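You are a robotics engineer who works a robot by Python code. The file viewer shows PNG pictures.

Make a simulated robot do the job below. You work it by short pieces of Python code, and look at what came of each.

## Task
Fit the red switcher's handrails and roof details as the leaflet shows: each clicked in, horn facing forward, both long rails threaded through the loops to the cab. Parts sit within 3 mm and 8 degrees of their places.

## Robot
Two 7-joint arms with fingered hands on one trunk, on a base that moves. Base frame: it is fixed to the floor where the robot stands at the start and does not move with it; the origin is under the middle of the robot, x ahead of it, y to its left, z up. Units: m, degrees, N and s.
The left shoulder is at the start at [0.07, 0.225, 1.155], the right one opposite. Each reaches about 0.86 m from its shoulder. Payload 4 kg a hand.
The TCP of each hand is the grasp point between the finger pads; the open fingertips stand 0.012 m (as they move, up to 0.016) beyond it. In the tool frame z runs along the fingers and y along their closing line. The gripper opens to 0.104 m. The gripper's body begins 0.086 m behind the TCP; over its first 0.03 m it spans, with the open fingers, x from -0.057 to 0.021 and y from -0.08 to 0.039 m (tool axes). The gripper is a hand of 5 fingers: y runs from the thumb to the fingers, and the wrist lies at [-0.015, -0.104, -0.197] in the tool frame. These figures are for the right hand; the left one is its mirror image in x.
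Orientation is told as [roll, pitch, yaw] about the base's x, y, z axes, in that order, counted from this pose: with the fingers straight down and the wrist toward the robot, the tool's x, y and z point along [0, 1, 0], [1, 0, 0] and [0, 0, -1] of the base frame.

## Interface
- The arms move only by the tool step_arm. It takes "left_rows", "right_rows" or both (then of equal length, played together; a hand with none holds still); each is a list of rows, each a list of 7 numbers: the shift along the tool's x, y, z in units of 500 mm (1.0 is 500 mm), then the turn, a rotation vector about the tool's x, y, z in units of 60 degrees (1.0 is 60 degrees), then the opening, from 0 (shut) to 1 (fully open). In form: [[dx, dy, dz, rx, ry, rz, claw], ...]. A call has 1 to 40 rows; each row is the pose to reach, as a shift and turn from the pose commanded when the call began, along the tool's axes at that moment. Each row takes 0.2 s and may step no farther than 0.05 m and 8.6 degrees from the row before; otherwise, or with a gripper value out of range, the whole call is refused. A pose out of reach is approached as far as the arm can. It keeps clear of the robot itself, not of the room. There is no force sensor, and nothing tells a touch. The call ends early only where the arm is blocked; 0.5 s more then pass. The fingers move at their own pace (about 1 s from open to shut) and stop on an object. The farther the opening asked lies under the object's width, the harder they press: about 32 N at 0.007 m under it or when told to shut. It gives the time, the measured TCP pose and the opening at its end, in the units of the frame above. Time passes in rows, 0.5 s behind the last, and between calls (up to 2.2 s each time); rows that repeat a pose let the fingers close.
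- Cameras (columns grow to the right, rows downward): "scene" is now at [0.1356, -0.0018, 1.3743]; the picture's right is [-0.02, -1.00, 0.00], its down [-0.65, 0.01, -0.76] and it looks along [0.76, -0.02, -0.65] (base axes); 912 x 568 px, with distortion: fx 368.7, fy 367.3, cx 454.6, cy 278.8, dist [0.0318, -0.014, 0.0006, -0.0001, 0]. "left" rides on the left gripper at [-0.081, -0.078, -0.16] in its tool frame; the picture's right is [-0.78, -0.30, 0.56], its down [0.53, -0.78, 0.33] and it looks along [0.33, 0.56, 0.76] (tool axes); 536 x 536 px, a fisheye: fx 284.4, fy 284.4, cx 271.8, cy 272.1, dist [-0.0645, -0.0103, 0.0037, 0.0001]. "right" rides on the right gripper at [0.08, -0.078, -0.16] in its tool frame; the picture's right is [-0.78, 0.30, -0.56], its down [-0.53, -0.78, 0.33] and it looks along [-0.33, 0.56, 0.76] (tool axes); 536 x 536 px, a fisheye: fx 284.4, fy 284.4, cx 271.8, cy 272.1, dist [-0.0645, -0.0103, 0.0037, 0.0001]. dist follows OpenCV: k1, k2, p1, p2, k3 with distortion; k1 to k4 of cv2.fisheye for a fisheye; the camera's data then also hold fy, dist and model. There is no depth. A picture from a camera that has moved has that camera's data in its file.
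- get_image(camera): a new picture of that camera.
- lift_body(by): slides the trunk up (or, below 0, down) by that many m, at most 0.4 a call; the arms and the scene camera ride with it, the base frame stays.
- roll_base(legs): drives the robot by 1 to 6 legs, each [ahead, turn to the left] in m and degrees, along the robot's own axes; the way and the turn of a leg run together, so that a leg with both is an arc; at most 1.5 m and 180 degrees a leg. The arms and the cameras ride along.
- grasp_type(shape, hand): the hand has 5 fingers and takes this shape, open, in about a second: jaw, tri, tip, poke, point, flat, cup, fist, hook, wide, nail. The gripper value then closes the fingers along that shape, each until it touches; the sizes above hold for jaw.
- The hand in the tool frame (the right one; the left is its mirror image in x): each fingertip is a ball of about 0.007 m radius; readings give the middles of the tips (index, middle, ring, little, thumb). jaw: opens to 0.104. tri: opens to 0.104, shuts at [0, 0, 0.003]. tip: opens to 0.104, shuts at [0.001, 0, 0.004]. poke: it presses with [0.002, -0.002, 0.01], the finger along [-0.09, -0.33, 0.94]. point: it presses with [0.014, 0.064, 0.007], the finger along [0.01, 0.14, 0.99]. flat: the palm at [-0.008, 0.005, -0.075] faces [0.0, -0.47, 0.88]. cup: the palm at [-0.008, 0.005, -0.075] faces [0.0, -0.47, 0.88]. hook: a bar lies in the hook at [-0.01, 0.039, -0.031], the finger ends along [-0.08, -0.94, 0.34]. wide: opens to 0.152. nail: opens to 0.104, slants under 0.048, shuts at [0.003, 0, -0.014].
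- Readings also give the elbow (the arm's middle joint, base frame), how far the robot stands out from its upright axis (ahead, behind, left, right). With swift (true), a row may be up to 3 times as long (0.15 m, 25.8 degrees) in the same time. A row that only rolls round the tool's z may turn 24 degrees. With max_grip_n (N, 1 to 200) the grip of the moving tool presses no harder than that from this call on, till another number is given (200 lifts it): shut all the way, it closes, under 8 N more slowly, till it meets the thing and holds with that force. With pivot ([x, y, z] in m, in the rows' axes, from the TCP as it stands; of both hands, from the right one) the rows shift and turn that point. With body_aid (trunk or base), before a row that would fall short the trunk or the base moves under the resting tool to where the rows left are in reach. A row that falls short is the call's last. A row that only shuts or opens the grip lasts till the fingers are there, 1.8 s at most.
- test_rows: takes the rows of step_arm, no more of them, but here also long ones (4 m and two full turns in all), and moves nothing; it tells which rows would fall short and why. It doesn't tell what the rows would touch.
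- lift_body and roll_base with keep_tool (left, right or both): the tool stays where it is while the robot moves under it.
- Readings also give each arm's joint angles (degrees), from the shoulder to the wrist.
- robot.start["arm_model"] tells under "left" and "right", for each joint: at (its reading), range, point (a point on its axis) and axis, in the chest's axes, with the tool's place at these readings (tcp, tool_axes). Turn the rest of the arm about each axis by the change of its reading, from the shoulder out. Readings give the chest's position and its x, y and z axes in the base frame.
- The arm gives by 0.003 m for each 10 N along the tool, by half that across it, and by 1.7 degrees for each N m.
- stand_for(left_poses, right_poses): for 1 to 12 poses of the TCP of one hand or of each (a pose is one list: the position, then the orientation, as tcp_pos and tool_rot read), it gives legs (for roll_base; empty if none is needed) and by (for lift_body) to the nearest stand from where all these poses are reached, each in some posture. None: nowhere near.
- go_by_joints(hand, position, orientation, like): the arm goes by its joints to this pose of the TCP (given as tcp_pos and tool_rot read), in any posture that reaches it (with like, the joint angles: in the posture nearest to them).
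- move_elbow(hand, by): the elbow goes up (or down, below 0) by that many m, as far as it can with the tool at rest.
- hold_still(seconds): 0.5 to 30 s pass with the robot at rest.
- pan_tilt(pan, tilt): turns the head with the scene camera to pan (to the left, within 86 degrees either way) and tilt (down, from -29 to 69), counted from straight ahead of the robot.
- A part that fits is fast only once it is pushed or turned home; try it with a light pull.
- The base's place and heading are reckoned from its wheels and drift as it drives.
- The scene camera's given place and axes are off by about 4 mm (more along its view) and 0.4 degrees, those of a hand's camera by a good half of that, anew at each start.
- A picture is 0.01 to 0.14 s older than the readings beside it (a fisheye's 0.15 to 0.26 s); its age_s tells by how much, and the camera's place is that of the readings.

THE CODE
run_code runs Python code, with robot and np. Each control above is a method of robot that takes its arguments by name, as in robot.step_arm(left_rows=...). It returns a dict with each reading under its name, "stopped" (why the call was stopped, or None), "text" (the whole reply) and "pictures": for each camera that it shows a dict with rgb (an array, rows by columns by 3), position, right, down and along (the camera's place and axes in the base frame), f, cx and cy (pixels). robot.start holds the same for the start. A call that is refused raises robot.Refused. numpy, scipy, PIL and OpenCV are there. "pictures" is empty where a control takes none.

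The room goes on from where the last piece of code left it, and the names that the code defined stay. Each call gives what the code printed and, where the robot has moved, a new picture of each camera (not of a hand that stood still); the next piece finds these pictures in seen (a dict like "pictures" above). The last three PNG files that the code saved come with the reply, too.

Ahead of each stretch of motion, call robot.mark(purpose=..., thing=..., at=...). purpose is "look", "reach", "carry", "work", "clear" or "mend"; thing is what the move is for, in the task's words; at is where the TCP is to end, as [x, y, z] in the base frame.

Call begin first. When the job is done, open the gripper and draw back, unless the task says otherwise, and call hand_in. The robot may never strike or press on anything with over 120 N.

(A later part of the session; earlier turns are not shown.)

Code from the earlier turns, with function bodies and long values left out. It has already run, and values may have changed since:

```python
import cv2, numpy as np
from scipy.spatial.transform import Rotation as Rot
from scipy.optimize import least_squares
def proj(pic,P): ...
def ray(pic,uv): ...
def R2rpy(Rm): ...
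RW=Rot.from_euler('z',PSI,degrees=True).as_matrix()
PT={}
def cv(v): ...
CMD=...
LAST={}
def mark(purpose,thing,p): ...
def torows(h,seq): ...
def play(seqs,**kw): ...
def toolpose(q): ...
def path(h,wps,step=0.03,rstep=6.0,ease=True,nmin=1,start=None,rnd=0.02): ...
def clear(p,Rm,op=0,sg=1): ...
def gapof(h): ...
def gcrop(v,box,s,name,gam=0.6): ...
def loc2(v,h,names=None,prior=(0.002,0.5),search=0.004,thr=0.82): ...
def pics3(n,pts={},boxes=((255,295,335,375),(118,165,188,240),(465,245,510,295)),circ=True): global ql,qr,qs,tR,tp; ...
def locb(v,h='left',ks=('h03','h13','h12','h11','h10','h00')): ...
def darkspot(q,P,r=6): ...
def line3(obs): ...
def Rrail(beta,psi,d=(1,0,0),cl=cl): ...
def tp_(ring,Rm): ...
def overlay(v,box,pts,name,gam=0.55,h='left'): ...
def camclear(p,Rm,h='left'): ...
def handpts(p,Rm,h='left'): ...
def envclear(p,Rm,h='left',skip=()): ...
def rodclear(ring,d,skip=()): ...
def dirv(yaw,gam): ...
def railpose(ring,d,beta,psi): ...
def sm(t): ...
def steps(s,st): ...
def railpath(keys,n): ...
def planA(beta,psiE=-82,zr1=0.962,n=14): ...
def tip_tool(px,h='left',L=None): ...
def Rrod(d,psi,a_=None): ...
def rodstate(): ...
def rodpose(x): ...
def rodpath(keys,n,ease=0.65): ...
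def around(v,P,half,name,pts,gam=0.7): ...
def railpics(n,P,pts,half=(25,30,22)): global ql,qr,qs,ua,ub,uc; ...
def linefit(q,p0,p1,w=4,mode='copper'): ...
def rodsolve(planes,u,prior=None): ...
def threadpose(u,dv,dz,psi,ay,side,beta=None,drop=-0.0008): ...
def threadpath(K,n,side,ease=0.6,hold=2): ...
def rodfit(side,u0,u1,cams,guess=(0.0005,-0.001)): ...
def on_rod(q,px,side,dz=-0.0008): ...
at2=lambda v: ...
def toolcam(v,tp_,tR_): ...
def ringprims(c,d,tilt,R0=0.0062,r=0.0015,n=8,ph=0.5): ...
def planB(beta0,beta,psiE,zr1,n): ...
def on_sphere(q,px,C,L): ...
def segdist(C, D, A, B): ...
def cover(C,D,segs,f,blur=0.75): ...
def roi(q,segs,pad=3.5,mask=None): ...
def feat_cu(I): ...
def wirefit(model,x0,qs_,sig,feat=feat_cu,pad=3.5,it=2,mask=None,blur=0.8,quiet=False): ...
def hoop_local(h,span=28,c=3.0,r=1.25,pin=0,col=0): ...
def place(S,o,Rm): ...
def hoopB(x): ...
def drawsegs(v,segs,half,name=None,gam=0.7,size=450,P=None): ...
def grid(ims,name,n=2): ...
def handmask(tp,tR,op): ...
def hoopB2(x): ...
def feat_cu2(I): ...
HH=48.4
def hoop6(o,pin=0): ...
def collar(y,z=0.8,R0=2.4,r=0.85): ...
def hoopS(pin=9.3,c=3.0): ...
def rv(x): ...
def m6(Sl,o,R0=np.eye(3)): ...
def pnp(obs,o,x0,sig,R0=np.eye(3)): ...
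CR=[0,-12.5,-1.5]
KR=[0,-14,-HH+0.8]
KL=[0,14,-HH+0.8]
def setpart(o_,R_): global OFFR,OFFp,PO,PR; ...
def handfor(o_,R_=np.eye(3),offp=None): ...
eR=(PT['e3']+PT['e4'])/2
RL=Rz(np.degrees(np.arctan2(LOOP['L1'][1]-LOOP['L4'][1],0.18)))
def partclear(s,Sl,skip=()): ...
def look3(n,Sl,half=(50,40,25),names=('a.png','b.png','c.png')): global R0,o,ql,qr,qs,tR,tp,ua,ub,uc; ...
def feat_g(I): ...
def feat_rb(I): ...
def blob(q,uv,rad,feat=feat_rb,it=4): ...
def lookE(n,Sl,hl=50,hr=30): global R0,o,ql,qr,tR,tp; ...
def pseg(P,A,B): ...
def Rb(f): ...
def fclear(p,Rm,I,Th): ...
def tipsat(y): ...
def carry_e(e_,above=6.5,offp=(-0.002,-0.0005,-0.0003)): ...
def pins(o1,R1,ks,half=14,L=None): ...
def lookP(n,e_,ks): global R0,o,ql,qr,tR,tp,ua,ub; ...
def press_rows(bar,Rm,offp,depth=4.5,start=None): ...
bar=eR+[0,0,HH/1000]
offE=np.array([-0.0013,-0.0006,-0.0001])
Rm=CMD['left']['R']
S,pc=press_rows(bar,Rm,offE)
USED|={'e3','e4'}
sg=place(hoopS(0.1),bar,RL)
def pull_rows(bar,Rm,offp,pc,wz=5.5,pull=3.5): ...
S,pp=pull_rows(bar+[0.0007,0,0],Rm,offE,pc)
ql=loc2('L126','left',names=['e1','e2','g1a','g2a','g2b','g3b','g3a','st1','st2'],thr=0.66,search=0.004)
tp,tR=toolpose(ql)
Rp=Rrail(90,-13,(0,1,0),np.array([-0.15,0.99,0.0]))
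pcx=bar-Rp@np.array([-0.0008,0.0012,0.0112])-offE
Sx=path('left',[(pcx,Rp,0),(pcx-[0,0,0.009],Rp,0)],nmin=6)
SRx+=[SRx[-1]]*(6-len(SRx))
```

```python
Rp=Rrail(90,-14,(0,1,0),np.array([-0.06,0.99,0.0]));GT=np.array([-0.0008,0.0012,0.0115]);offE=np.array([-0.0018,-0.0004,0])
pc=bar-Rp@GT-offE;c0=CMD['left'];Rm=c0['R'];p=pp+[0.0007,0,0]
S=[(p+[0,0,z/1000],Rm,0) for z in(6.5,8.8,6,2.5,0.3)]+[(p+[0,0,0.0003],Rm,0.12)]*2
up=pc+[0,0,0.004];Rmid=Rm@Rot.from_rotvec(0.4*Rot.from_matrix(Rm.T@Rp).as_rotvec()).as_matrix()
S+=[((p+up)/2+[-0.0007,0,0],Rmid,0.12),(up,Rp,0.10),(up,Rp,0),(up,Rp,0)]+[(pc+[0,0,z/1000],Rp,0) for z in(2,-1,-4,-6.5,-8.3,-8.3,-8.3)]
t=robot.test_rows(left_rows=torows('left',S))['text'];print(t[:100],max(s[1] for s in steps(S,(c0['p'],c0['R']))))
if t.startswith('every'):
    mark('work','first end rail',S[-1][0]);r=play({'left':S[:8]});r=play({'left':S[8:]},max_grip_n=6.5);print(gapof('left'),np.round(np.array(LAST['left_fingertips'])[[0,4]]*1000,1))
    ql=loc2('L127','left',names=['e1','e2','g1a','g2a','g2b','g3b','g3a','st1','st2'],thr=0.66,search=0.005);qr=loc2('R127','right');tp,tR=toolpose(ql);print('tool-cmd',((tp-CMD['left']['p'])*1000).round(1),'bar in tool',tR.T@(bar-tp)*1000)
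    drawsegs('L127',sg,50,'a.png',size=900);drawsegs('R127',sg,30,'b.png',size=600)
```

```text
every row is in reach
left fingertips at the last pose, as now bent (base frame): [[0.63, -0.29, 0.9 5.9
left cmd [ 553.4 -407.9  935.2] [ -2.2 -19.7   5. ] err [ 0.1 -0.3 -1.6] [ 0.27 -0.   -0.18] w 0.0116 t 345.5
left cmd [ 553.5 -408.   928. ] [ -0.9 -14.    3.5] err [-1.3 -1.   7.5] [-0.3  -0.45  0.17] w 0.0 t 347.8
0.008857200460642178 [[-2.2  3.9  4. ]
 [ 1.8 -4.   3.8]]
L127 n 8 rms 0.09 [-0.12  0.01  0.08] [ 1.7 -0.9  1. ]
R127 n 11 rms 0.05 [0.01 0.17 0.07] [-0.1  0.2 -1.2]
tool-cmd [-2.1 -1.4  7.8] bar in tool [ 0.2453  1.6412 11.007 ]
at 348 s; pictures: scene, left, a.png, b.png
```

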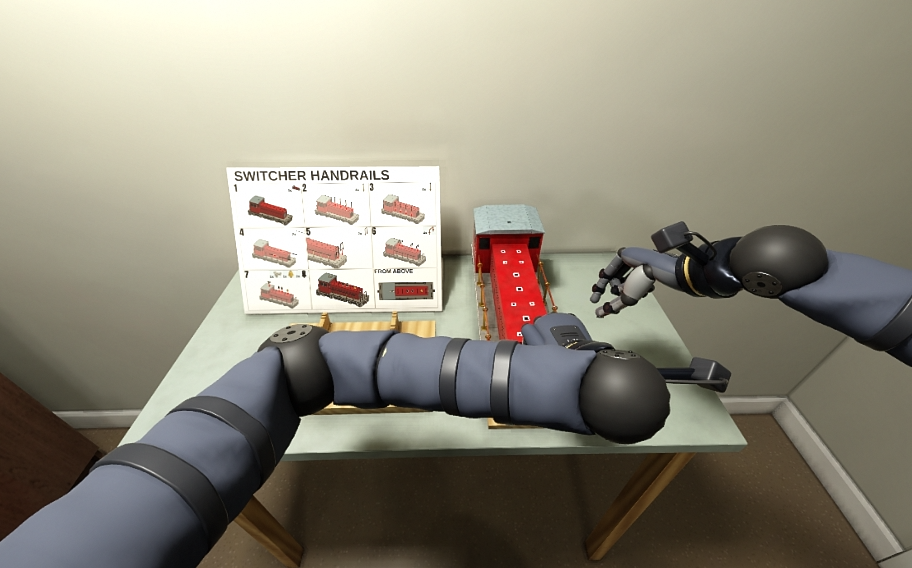

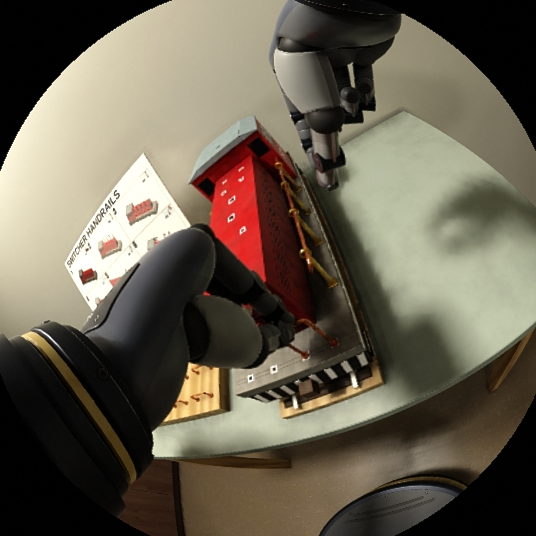

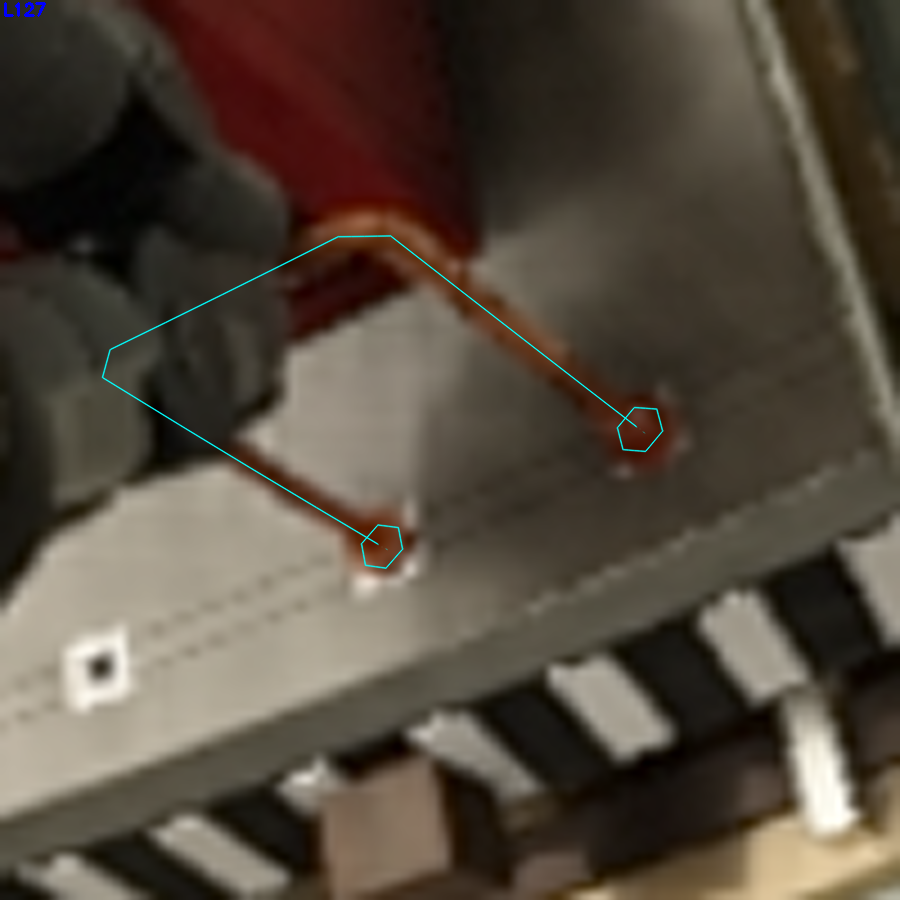

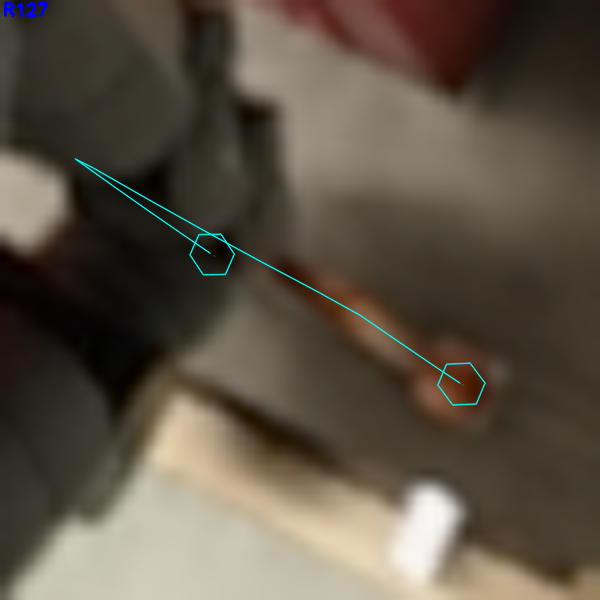

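```python
def pull_rows(bar,Rp,Rq,offp,pc,wz=5.5,pull=3.5,g=0.10,depth=8):
    pp=bar-Rq@np.array([-0.0008,0.0015,wz/1000])-offp;up=pc+[0,0,0.002];Rmid=Rp@Rot.from_rotvec(0.6*Rot.from_matrix(Rp.T@Rq).as_rotvec()).as_matrix()
    S=[(pc-[0,0,depth*0.0005],Rp,0),(pc+[0,0,0.001],Rp,0),(up,Rp,g),((up+pp)/2,Rmid,g),(pp,Rq,g),(pp,Rq,0),(pp,Rq,0),(pp,Rq,0)]
    return S+[(pp+[0,0,z/1000],Rq,0) for z in(pull/2,pull,pull,pull)],pp
Rq=Rrail(90,-20,(0,1,0),np.array([-0.07,0.99,0.0]));S,pp=pull_rows(bar,Rp,Rq,offE,pc)
t=robot.test_rows(left_rows=torows('left',S))['text'];print(t[:60])
mark('work','first end rail',S[-1][0]);r=play({'left':S},max_grip_n=4);print(gapof('left'),np.round(np.array(LAST['left_fingertips'])[[0,4]]*1000,1))
ql=loc2('L128','left',names=['e1','e2','g1a','g2a','g2b','g3b','g3a','st1','st2'],thr=0.66,search=0.004);qr=loc2('R128','right');tp,tR=toolpose(ql);print('tool-cmd',((tp-CMD['left']['p'])*1000).round(1),'bar in tool',tR.T@(bar-tp)*1000)
drawsegs('L128',sg,50,'a.png',size=900);drawsegs('R128',sg,30,'b.png',size=600)
```

```text
every row is in reach
left fingertips at the last pose, as n
left cmd [ 554.1 -408.1  933.7] [ -1.5 -19.9   4.3] err [-0.5  0.7 -0.6] [ 0.05  0.05 -0.15] w 0.0 t 351.3
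0.013075167302944921 [[-1.3  5.8  3.6]
 [ 0.1 -7.2  3.6]]
L128 n 8 rms 0.09 [-0.01  0.22  0.04] [-0.1  0.7 -0. ]
R128 n 11 rms 0.04 [-0.09  0.28 -0.1 ] [ 0.5 -0.4 -1.6]
tool-cmd [-1.3 -0.3 -0. ] bar in tool [-0.7574 -0.1522  8.5314]
at 351 s; pictures: scene, left, a.png, b.png
```

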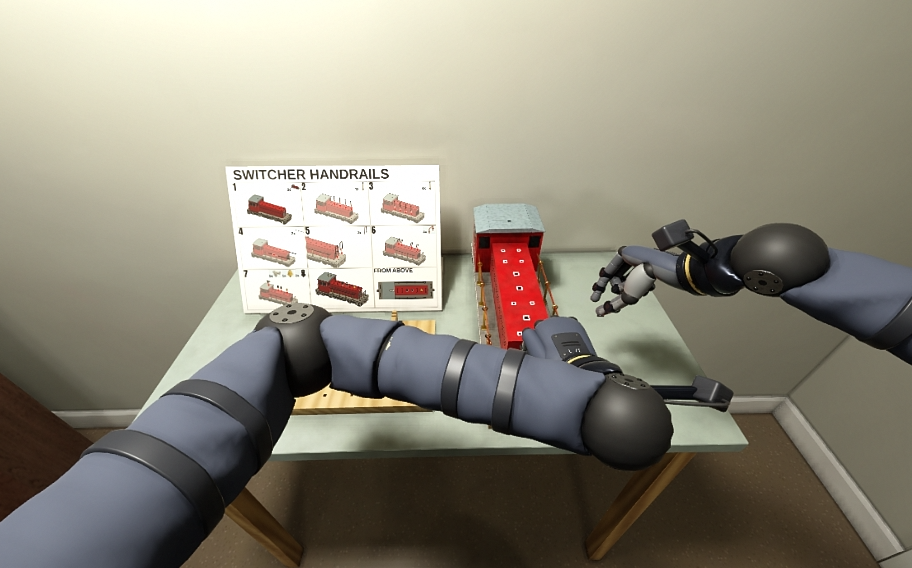

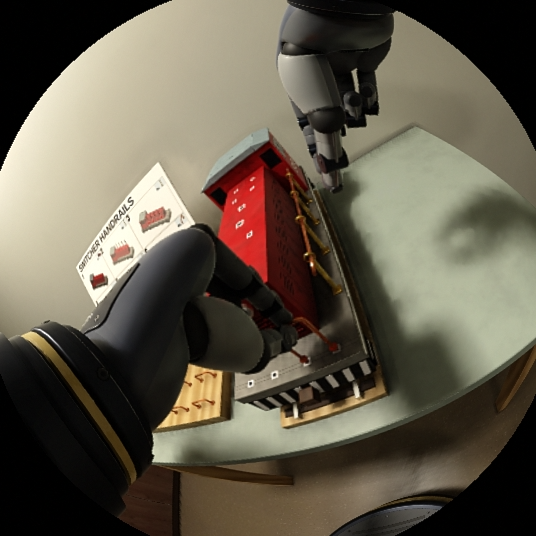

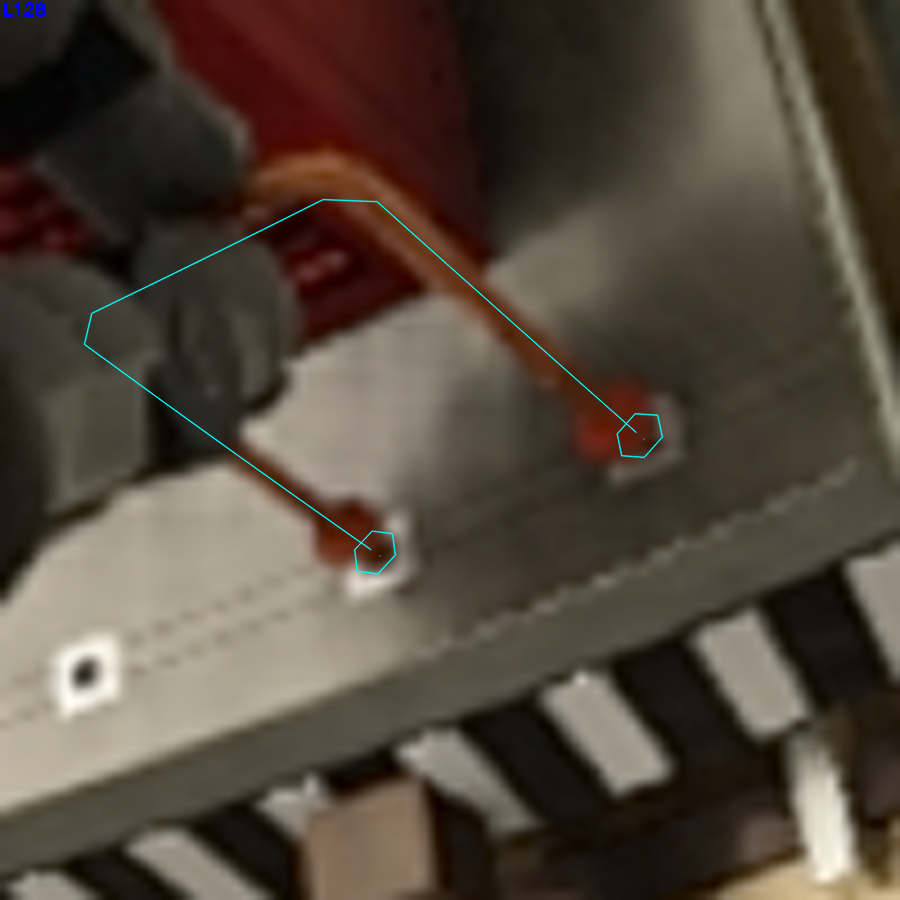

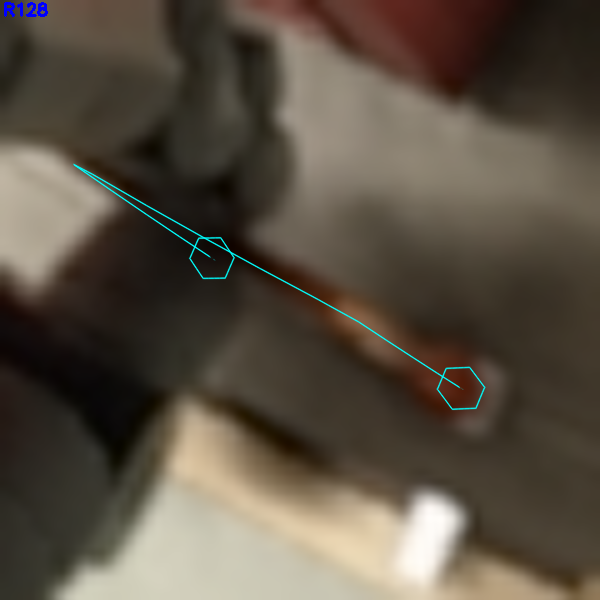

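```python
USED-={'e3','e4'}
c0=CMD['left'];p=c0['p'];Rm=c0['R']
S=[(p+[0,0,z/1000],Rm,0) for z in(3,8,13,16,16,16)]
mark('mend','first end rail',S[-1][0]);r=play({'left':S});print(gapof('left'),np.round(np.array(LAST['left_fingertips'])[[0,4]]*1000,1))
ql=loc2('L129','left',names=['e1','e2','e3','e4','g1a','g2a','g2b','g3b','g3a','st1','st2'],thr=0.66,search=0.003);qr=loc2('R129','right');tp,tR=toolpose(ql);print('tool-cmd',((tp-CMD['left']['p'])*1000).round(1))
o=tp+tR@np.array([-0.0008,0.0012,0.0052]);R0=RL;sg=place(hoopS(),o,R0)
ua=drawsegs('L129',sg,50,'a.png',size=900)[1];ub=around('R129',eR+[0,0.003,0],30,'b.png',{k:PT[k] for k in('e3','e4')})
gcrop('L118',(225,60,536,330),3,'c.png',1.3)
```

```text
left cmd [ 554.1 -408.1  949.7] [ -1.5 -19.9   4.3] err [-1.1 -0.6 -0.7] [ 0.15  0.06 -0.12] w 0.0 t 352.6
0.013075167302944921 [[-1.3  5.8  3.6]
 [ 0.1 -7.2  3.6]]
L129 n 10 rms 0.1 [-0.04 -0.02  0.17] [ 0.7 -0.6  0.4]
R129 n 11 rms 0.05 [-0.07  0.24 -0.09] [ 0.6 -0.4 -1.6]
tool-cmd [-1.5 -0.3 -0.4]
at 353 s; pictures: scene, left, a.png, b.png, c.png
```

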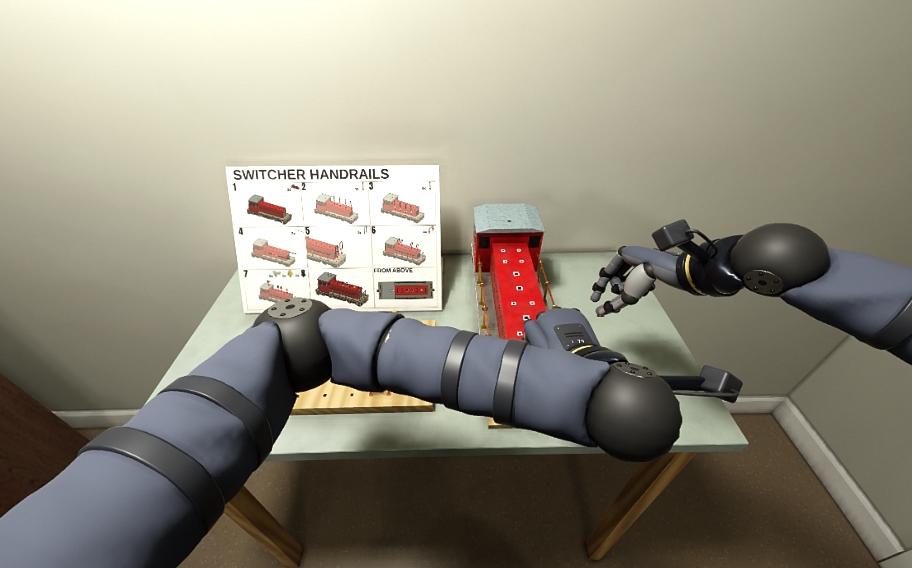

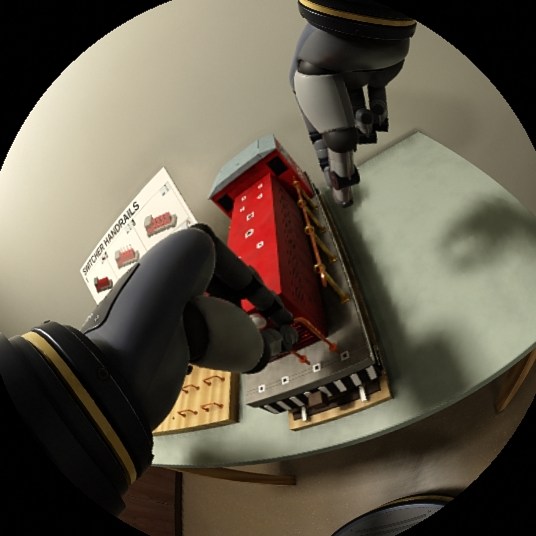

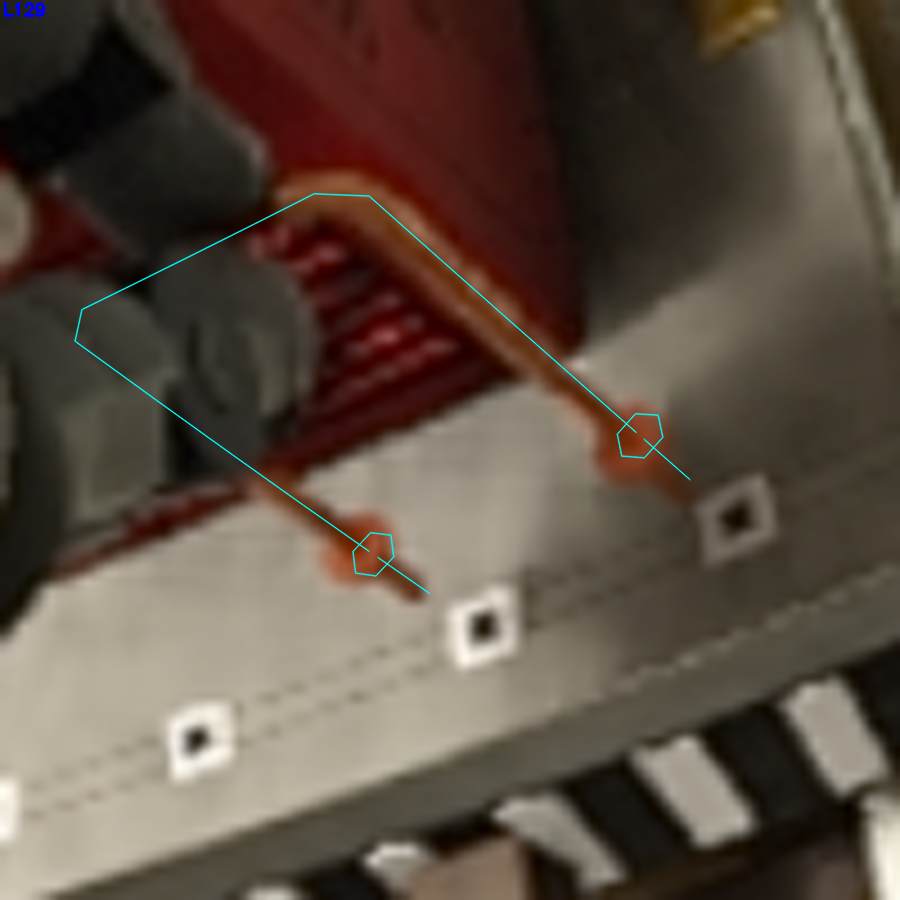

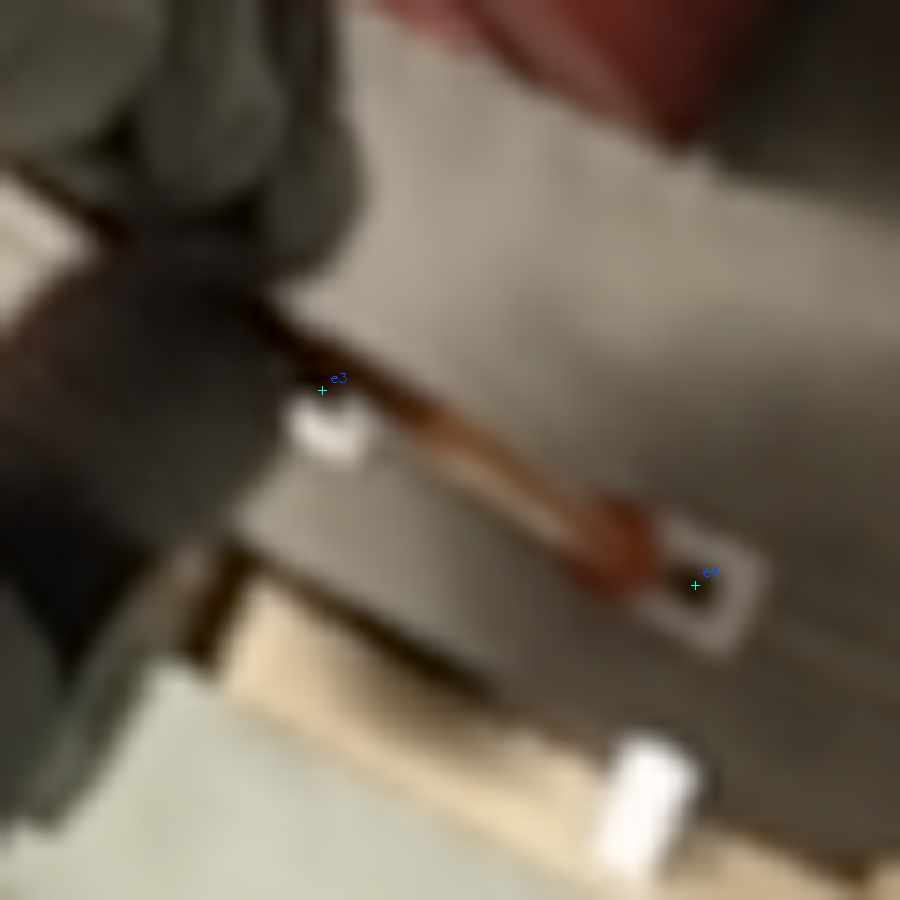

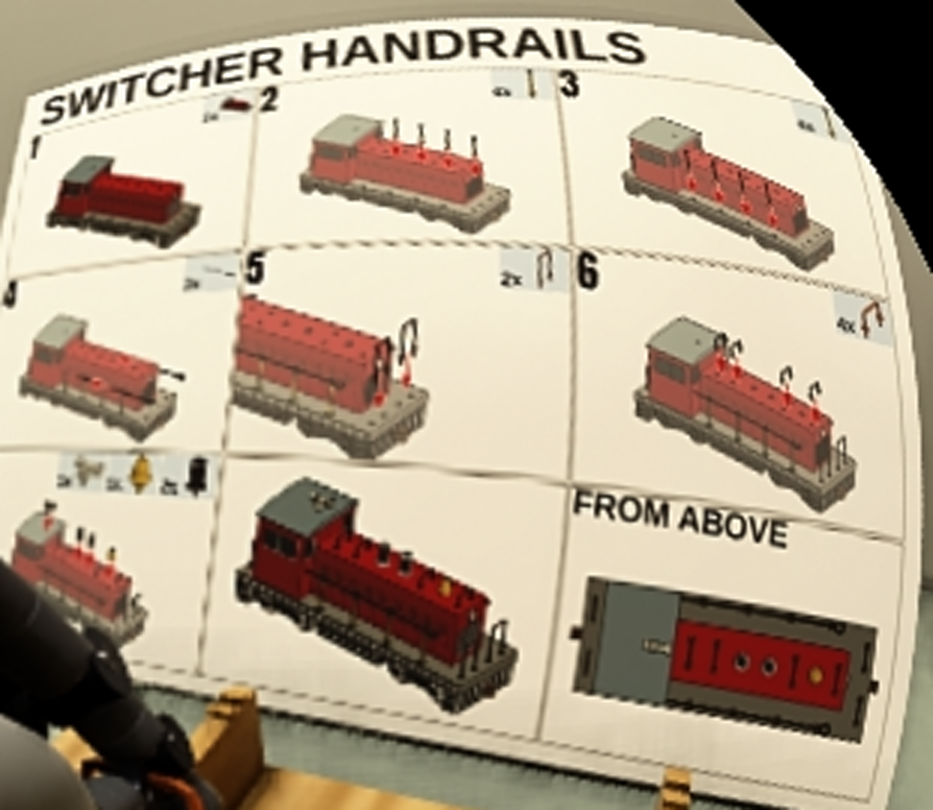

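```python
kr=blob(ql,ua(633,445),5);kl=blob(ql,ua(361,549),5)
x=pnp([(ql,CR,ua(345,192),0.7),(ql,KR,kr,0.2),(ql,KL,kl,0.2),(qr,KR,ub(615,548),0.4),(qr,[0,-6,0],ub(350,375),0.9),(qr,[0,9,0],ub(80,220),0.9)],o,np.zeros(6),np.array([1.2,1.2,1.2,2,2,3]),R0)
o1=o+x[:3]/1000;R1=rv(x[3:6])@R0;pins(o1,R1,('e3','e4'));sg=place(hoopS(),o1,R1);print(tR.T@(o1-tp)*1000)
grid([drawsegs('L129',sg,50)[0],drawsegs('R129',sg,30)[0]],'a.png')
```

```text
pnp [-0.24 -1.33  0.64  2.55  0.   -2.07] sd [0.45 0.41 0.46 0.49 0.53 0.56] res [ 1.7  0.3  0.3 -0.3 -0.1  0.2 -0.2  0.1 -2.4 -1.  -0.6 -0.9]
e3 [ 0.25  1.4  10.05] e4 [-0.76  1.45  8.81] rot [ 2.55  0.01 -2.19]
[-2.1254  1.0976  4.5147]
at 353 s; pictures: a.png
```

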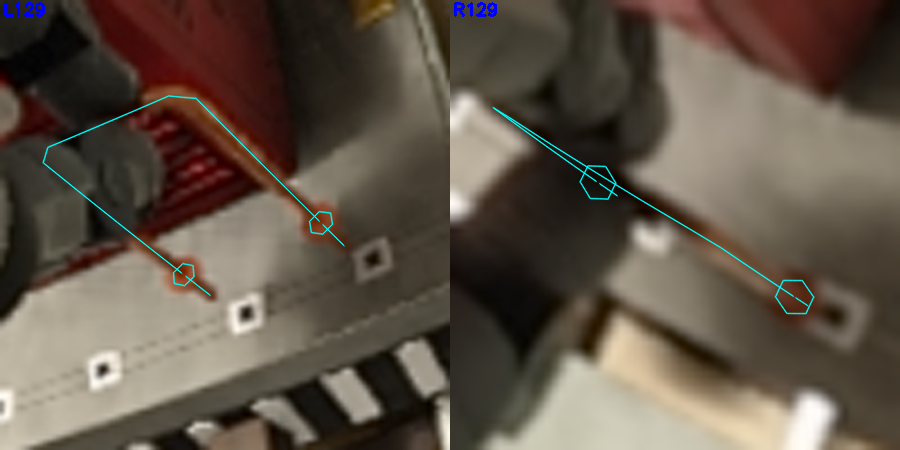

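```python
def pnp(obs,o,x0,sig,R0=np.eye(3)):
    def f(x):
        Rm=rv(x[3:6])@R0;out=[]
        for q,P,uv,s in obs:
            P=np.array(P,float)
            if P.ndim==1: out+=list((proj(q,o+x[:3]/1000+Rm@P/1000)[0]-uv)/s)
            else:
                A,B=[o+x[:3]/1000+Rm@p_/1000-q['position'] for p_ in P];n=np.cross(A,B);out.append(n@ray(q,uv)[0]/np.linalg.norm(n)*q['f']/s)
        return np.r_[out,(x-x0)/sig]
    r_=least_squares(f,np.array(x0,float),loss='soft_l1',f_scale=2);C=np.linalg.inv(r_.jac.T@r_.jac);print('pnp',r_.x.round(2),'sd',np.sqrt(np.diag(C)).round(2),'res',np.round(f(r_.x)[:-6],1));return r_.x
BAR=([0,14,0],[0,-14,0]);LEGR=([0,-14,0],[0,-14,-48]);LEGL=([0,14,0],[0,14,-48])
x=pnp([(ql,BAR,ua(292,202),0.7),(ql,LEGR,ua(420,250),0.4),(ql,LEGR,ua(520,343),0.4),(ql,LEGL,ua(280,491),0.4),(ql,KR,kr,0.2),(ql,KL,kl,0.2),(qr,KR,ub(615,548),0.4),(qr,BAR,ub(350,375),0.5),(qr,BAR,ub(80,220),0.7)],o,np.zeros(6),np.array([1.2,1.2,1.2,2,2,3]),R0)
o1=o+x[:3]/1000;R1=rv(x[3:6])@R0;pins(o1,R1,('e3','e4'));sg=place(hoopS(),o1,R1);print(tR.T@(o1-tp)*1000)
```

```text
pnp [-0.06 -0.17  0.58  1.25  0.13 -2.63] sd [0.3  0.33 0.43 0.44 0.42 0.5 ] res [-0.5  0.3  0.2  0.2 -0.7 -0.3  0.6  0.3 -0.6  0.1 -0.6  0.9]
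e3 [0.42 1.23 9.63] e4 [-0.87  1.27  9.03] rot [ 1.25  0.14 -2.75]
[-0.9759  1.3304  4.6338]
at 353 s; pictures: none, as the robot has not moved
```

```python
setpart(o1,R1);T=handfor(eR+[0,0,(HH+10.5+3.0)/1000],RL);c0=CMD['left'];print((T[0]-c0['p'])*1000,R2rpy(T[1]))
S=[(c0['p']+(T[0]-c0['p'])*[0.7,0.7,0.3],T[1],0),(c0['p']+(T[0]-c0['p'])*[1,1,0.75],T[1],0),T,T,T]
t=robot.test_rows(left_rows=torows('left',S+[(T[0]-[0,0,z/1000],T[1],0) for z in(5,10,15,18)]))['text'];print(t[:200])
if t.startswith('every'):
    r=play({'left':S});print(gapof('left'));lookP(130,eR,('e3','e4'))
```

```text
[ 0.066  -0.0158 -6.3421] [ -2.8026 -19.9501   7.356 ]
every row is in reach
left fingertips at the last pose, as now bent (base frame): [[0.631, -0.288, 0.924], [0.6, -0.286, 0.976], [0.59, -0.271, 0.98], [0.584, -0.26, 0.985], [0.619, -0.291, 0.92]]
left cmd [ 554.2 -408.1  943.3] [ -2.8 -20.    7.4] err [-0.7 -0.6  1.4] [-0.06 -0.26 -0.29] w 0.0 t 353.7
0.013075167302944921
L130 n 8 rms 0.13 [-0.12 -0.07  0.07] [0.9 0.1 0.9]
R130 n 11 rms 0.04 [-0.08  0.25 -0.09] [ 0.7 -0.2 -1.7]
tool-cmd [-1.2 -0.4  0.3]
e3 [ 0.68 -0.17  3.72] e4 [ 0.63 -0.17  3.73] rot [-0.02 -0.37 -0.22]
at 354 s; pictures: scene, left, a.png, b.png
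```

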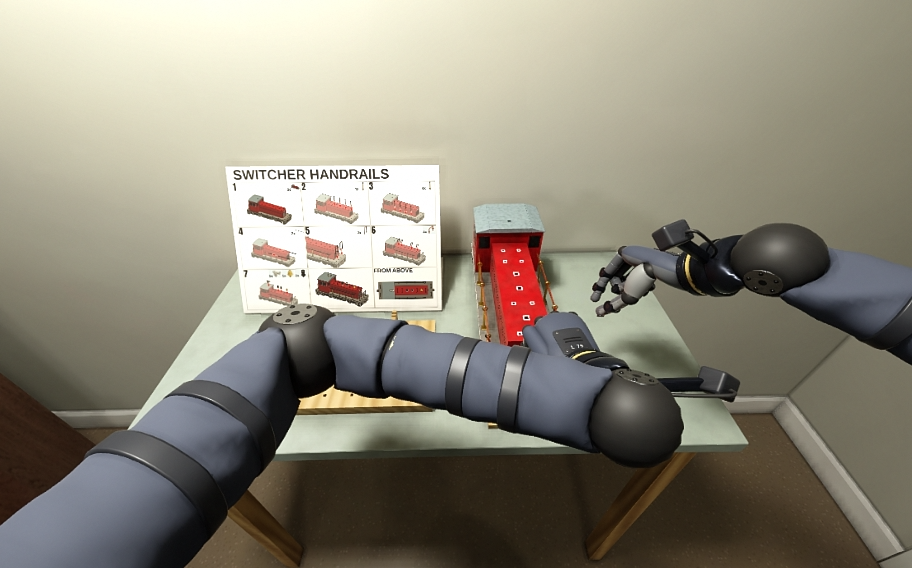

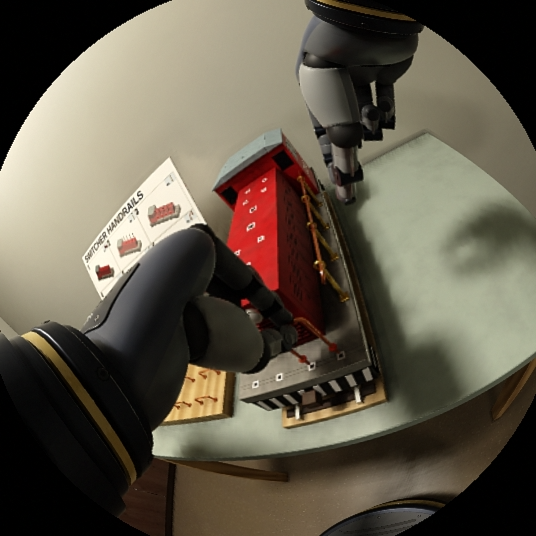

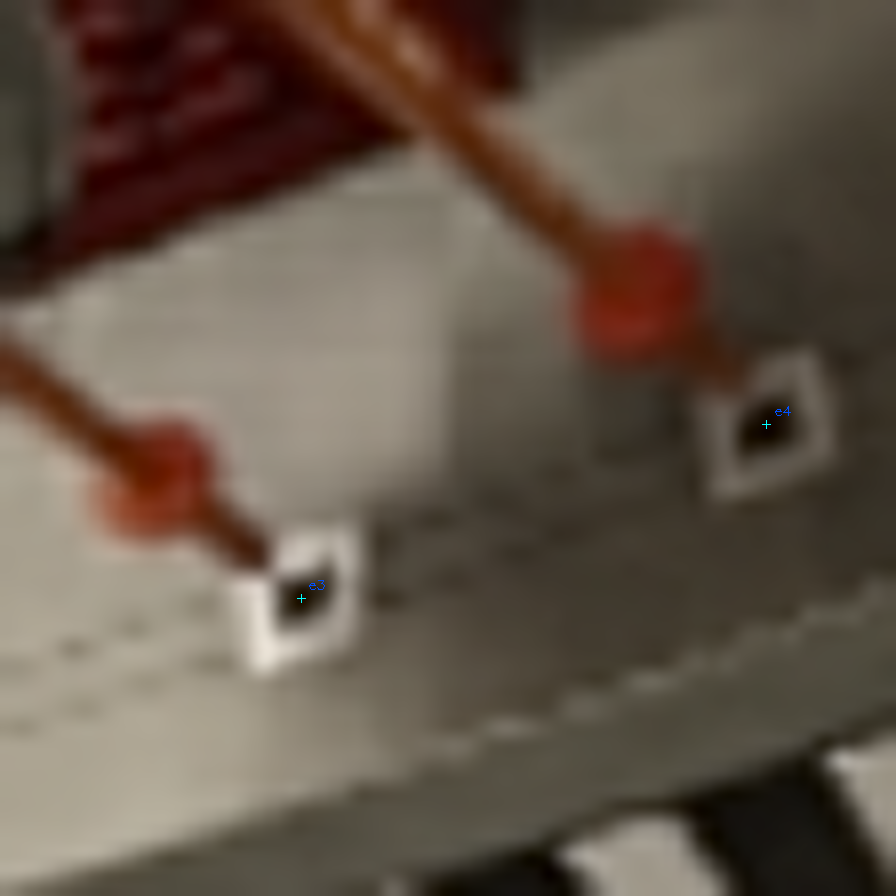

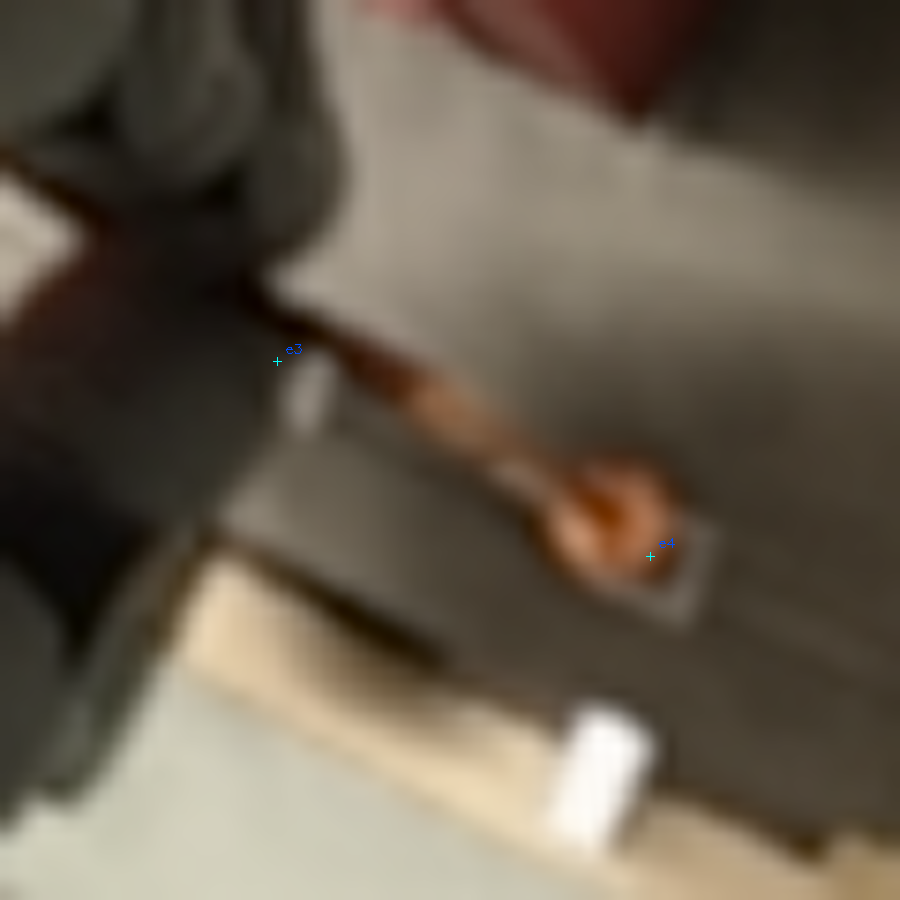

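```python
x=pnp([(ql,KR,blob(ql,ua(637,293),5),0.2),(ql,KL,blob(ql,ua(155,480),5),0.2),(qr,KR,ub(610,520),0.4)],o,np.zeros(6),np.array([0.8,0.8,0.8,0.5,0.5,1]),R0)
o1=o+x[:3]/1000;R1=rv(x[3:6])@R0;pins(o1,R1,('e3','e4'));setpart(o1,R1)
pe_=o1+R1@np.array([0,0,-HH-10.5])/1000-eR
c0=CMD['left'];p=c0['p']-[pe_[0],pe_[1],0];Rm=c0['R'];dz=pe_[2]*1000+10.5;zseat=p[2]-dz/1000;print(pe_*1000,zseat)
S=[(p+[0,0,-z/1000],Rm,0) for z in(0.8,2.6,5,8,11,dz-1,dz+0.5,dz+1.5,dz+1.5,dz+1.5)]
mark('work','first end rail',S[-1][0]);r=play({'left':S});print(gapof('left'),np.round(np.array(LAST['left_fingertips'])[[0,4]]*1000,1))
USED|={'e3','e4'}
def lookH(n,bar,Sl=None,hl=50,hr=30):
    global ql,qr,tp,tR
    ql=loc2('L%d'%n,'left',names=[k for k in ['e1','e2','g1a','g2a','g2b','g3b','g3a','st1','st2'] if k not in USED],thr=0.66,search=0.004);qr=loc2('R%d'%n,'right');tp,tR=toolpose(ql);print('tool-cmd',((tp-CMD['left']['p'])*1000).round(1),'seat in tool',(tR.T@(bar-tp)*1000).round(1))
    sg=place(Sl or hoopS(0.1),bar,RL);drawsegs('L%d'%n,sg,hl,'a.png',size=900);drawsegs('R%d'%n,sg,hr,'b.png',size=600)
    for K in(KL,KR):
        P=bar+np.array(K)/1000;uv=blob(ql,proj(ql,P)[0],5);up=(proj(ql,P+[0,0,0.001])[0]-proj(ql,P)[0]);dd=uv-proj(ql,P)[0];print('collar up mm',round(dd@up/(up@up),2),'side px',round((dd[0]*up[1]-dd[1]*up[0])/np.linalg.norm(up),2))
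lookH(131,bar)
for v in('L124','L125','L126','L127','L128'):
    q=cv(v);o_=[]
    for K in(KL,KR):
        P=bar+np.array(K)/1000;uv=blob(q,proj(q,P)[0],5,it=8);up=(proj(q,P+[0,0,0.001])[0]-proj(q,P)[0]);dd=uv-proj(q,P)[0];o_+=[round(dd@up/(up@up),2),round((dd[0]*up[1]-dd[1]*up[0])/np.linalg.norm(up),2)]
    print(v,o_)
```

```text
pnp [-0.02  0.03 -0.02  0.08  0.01 -0.18] sd [0.43 0.37 0.44 0.41 0.45 0.5 ] res [-0.  -0.1  0.1  0.1 -0.3  0. ]
e3 [ 0.7  -0.05  3.73] e4 [ 0.56 -0.05  3.7 ] rot [ 0.06 -0.36 -0.4 ]
[ 0.6283 -0.0487  3.7118] 0.9291132354208198
left cmd [ 553.5 -408.   927.6] [ -2.8 -20.    7.4] err [-0.3 -0.8  0.6] [-0.06 -0.26 -0.29] w 0.0 t 355.8
0.012085114811204733 [[-1.3  5.8  3.6]
 [ 0.  -6.2  3. ]]
L131 n 7 rms 0.09 [0.1  0.05 0.  ] [0.7 1.2 0.5]
R131 n 11 rms 0.05 [-0.02  0.2  -0.01] [ 0.5 -0.8 -2.2]
tool-cmd [-1.   0.1  1.2] seat in tool [-1.4  1.6  4.1]
collar up mm 1.3 side px -0.18
collar up mm 1.97 side px -0.01
L124 [np.float64(1.93), np.float64(-0.38), np.float64(2.52), np.float64(-0.09)]
L125 [np.float64(1.04), np.float64(-0.15), np.float64(1.0), np.float64(-0.14)]
L126 [np.float64(5.43), np.float64(0.23), np.float64(4.63), np.float64(0.9)]
L127 [np.float64(1.85), np.float64(-0.4), np.float64(0.46), np.float64(0.3)]
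L128 [np.float64(4.79), np.float64(-0.01), np.float64(4.45), np.float64(0.88)]
at 356 s; pictures: scene, left, a.png, b.png
```

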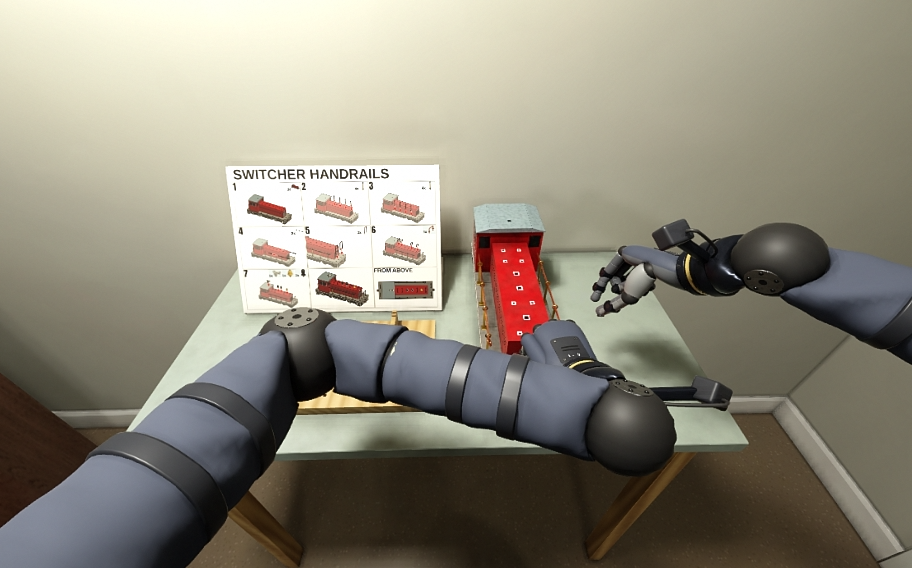

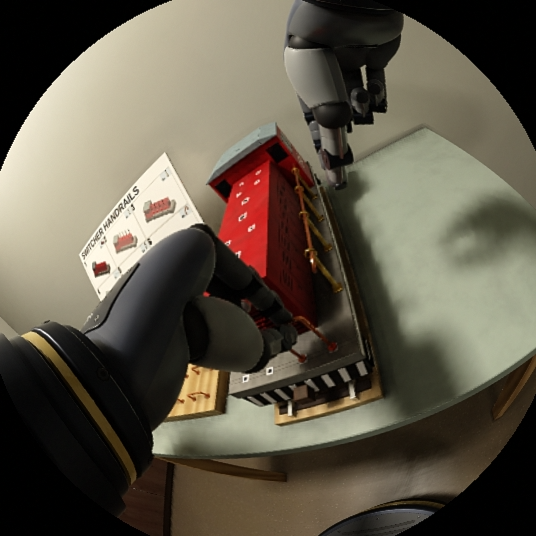

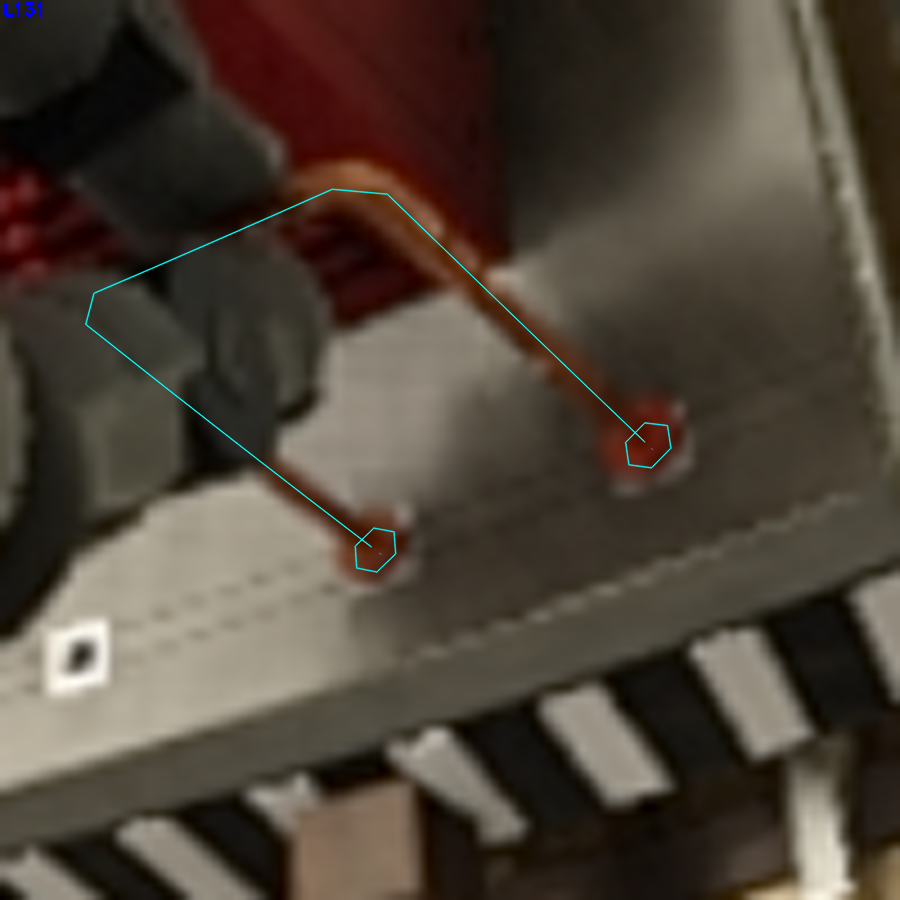

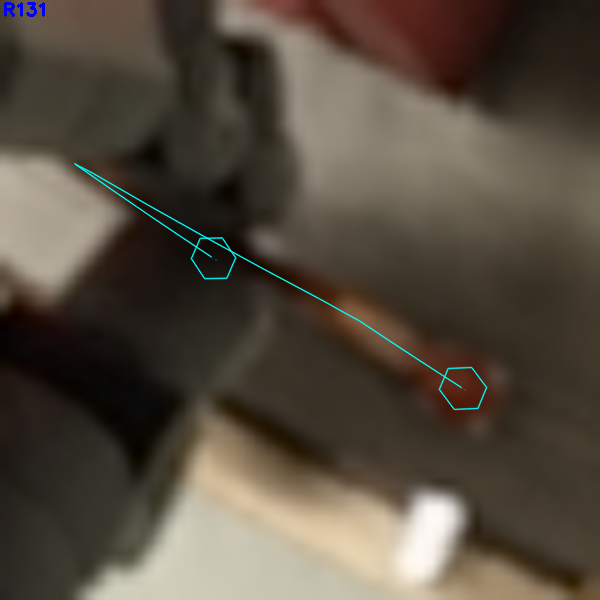

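```python
c0=CMD['left'];p=c0['p'];Rm=c0['R']
S=[(p+[0,0,z/1000],Rm,0) for z in(1.6,3.3,3.3,3.3)]
r=play({'left':S});print(gapof('left'),np.round(np.array(LAST['left_fingertips'])[[0,4]]*1000,1));lookH(132,bar)
```

```text
left cmd [ 553.5 -408.   930.9] [ -2.8 -20.    7.4] err [-0.9 -0.6 -0.7] [-0.07 -0.16 -0.29] w 0.0 t 356.7
0.013522203962372406 [[-1.3  5.8  3.6]
 [ 0.7 -7.5  2.2]]
L132 n 8 rms 0.1 [-0.01  0.02  0.02] [ 0.4 -0.2  0.4]
R132 n 11 rms 0.05 [-0.08  0.28 -0.08] [ 0.5 -0.4 -1.7]
tool-cmd [-1.1 -1.  -0.5] seat in tool [-0.3  1.3  5.6]
collar up mm 3.12 side px -0.53
collar up mm 3.26 side px -0.45
at 357 s; pictures: scene, a.png, b.png
```

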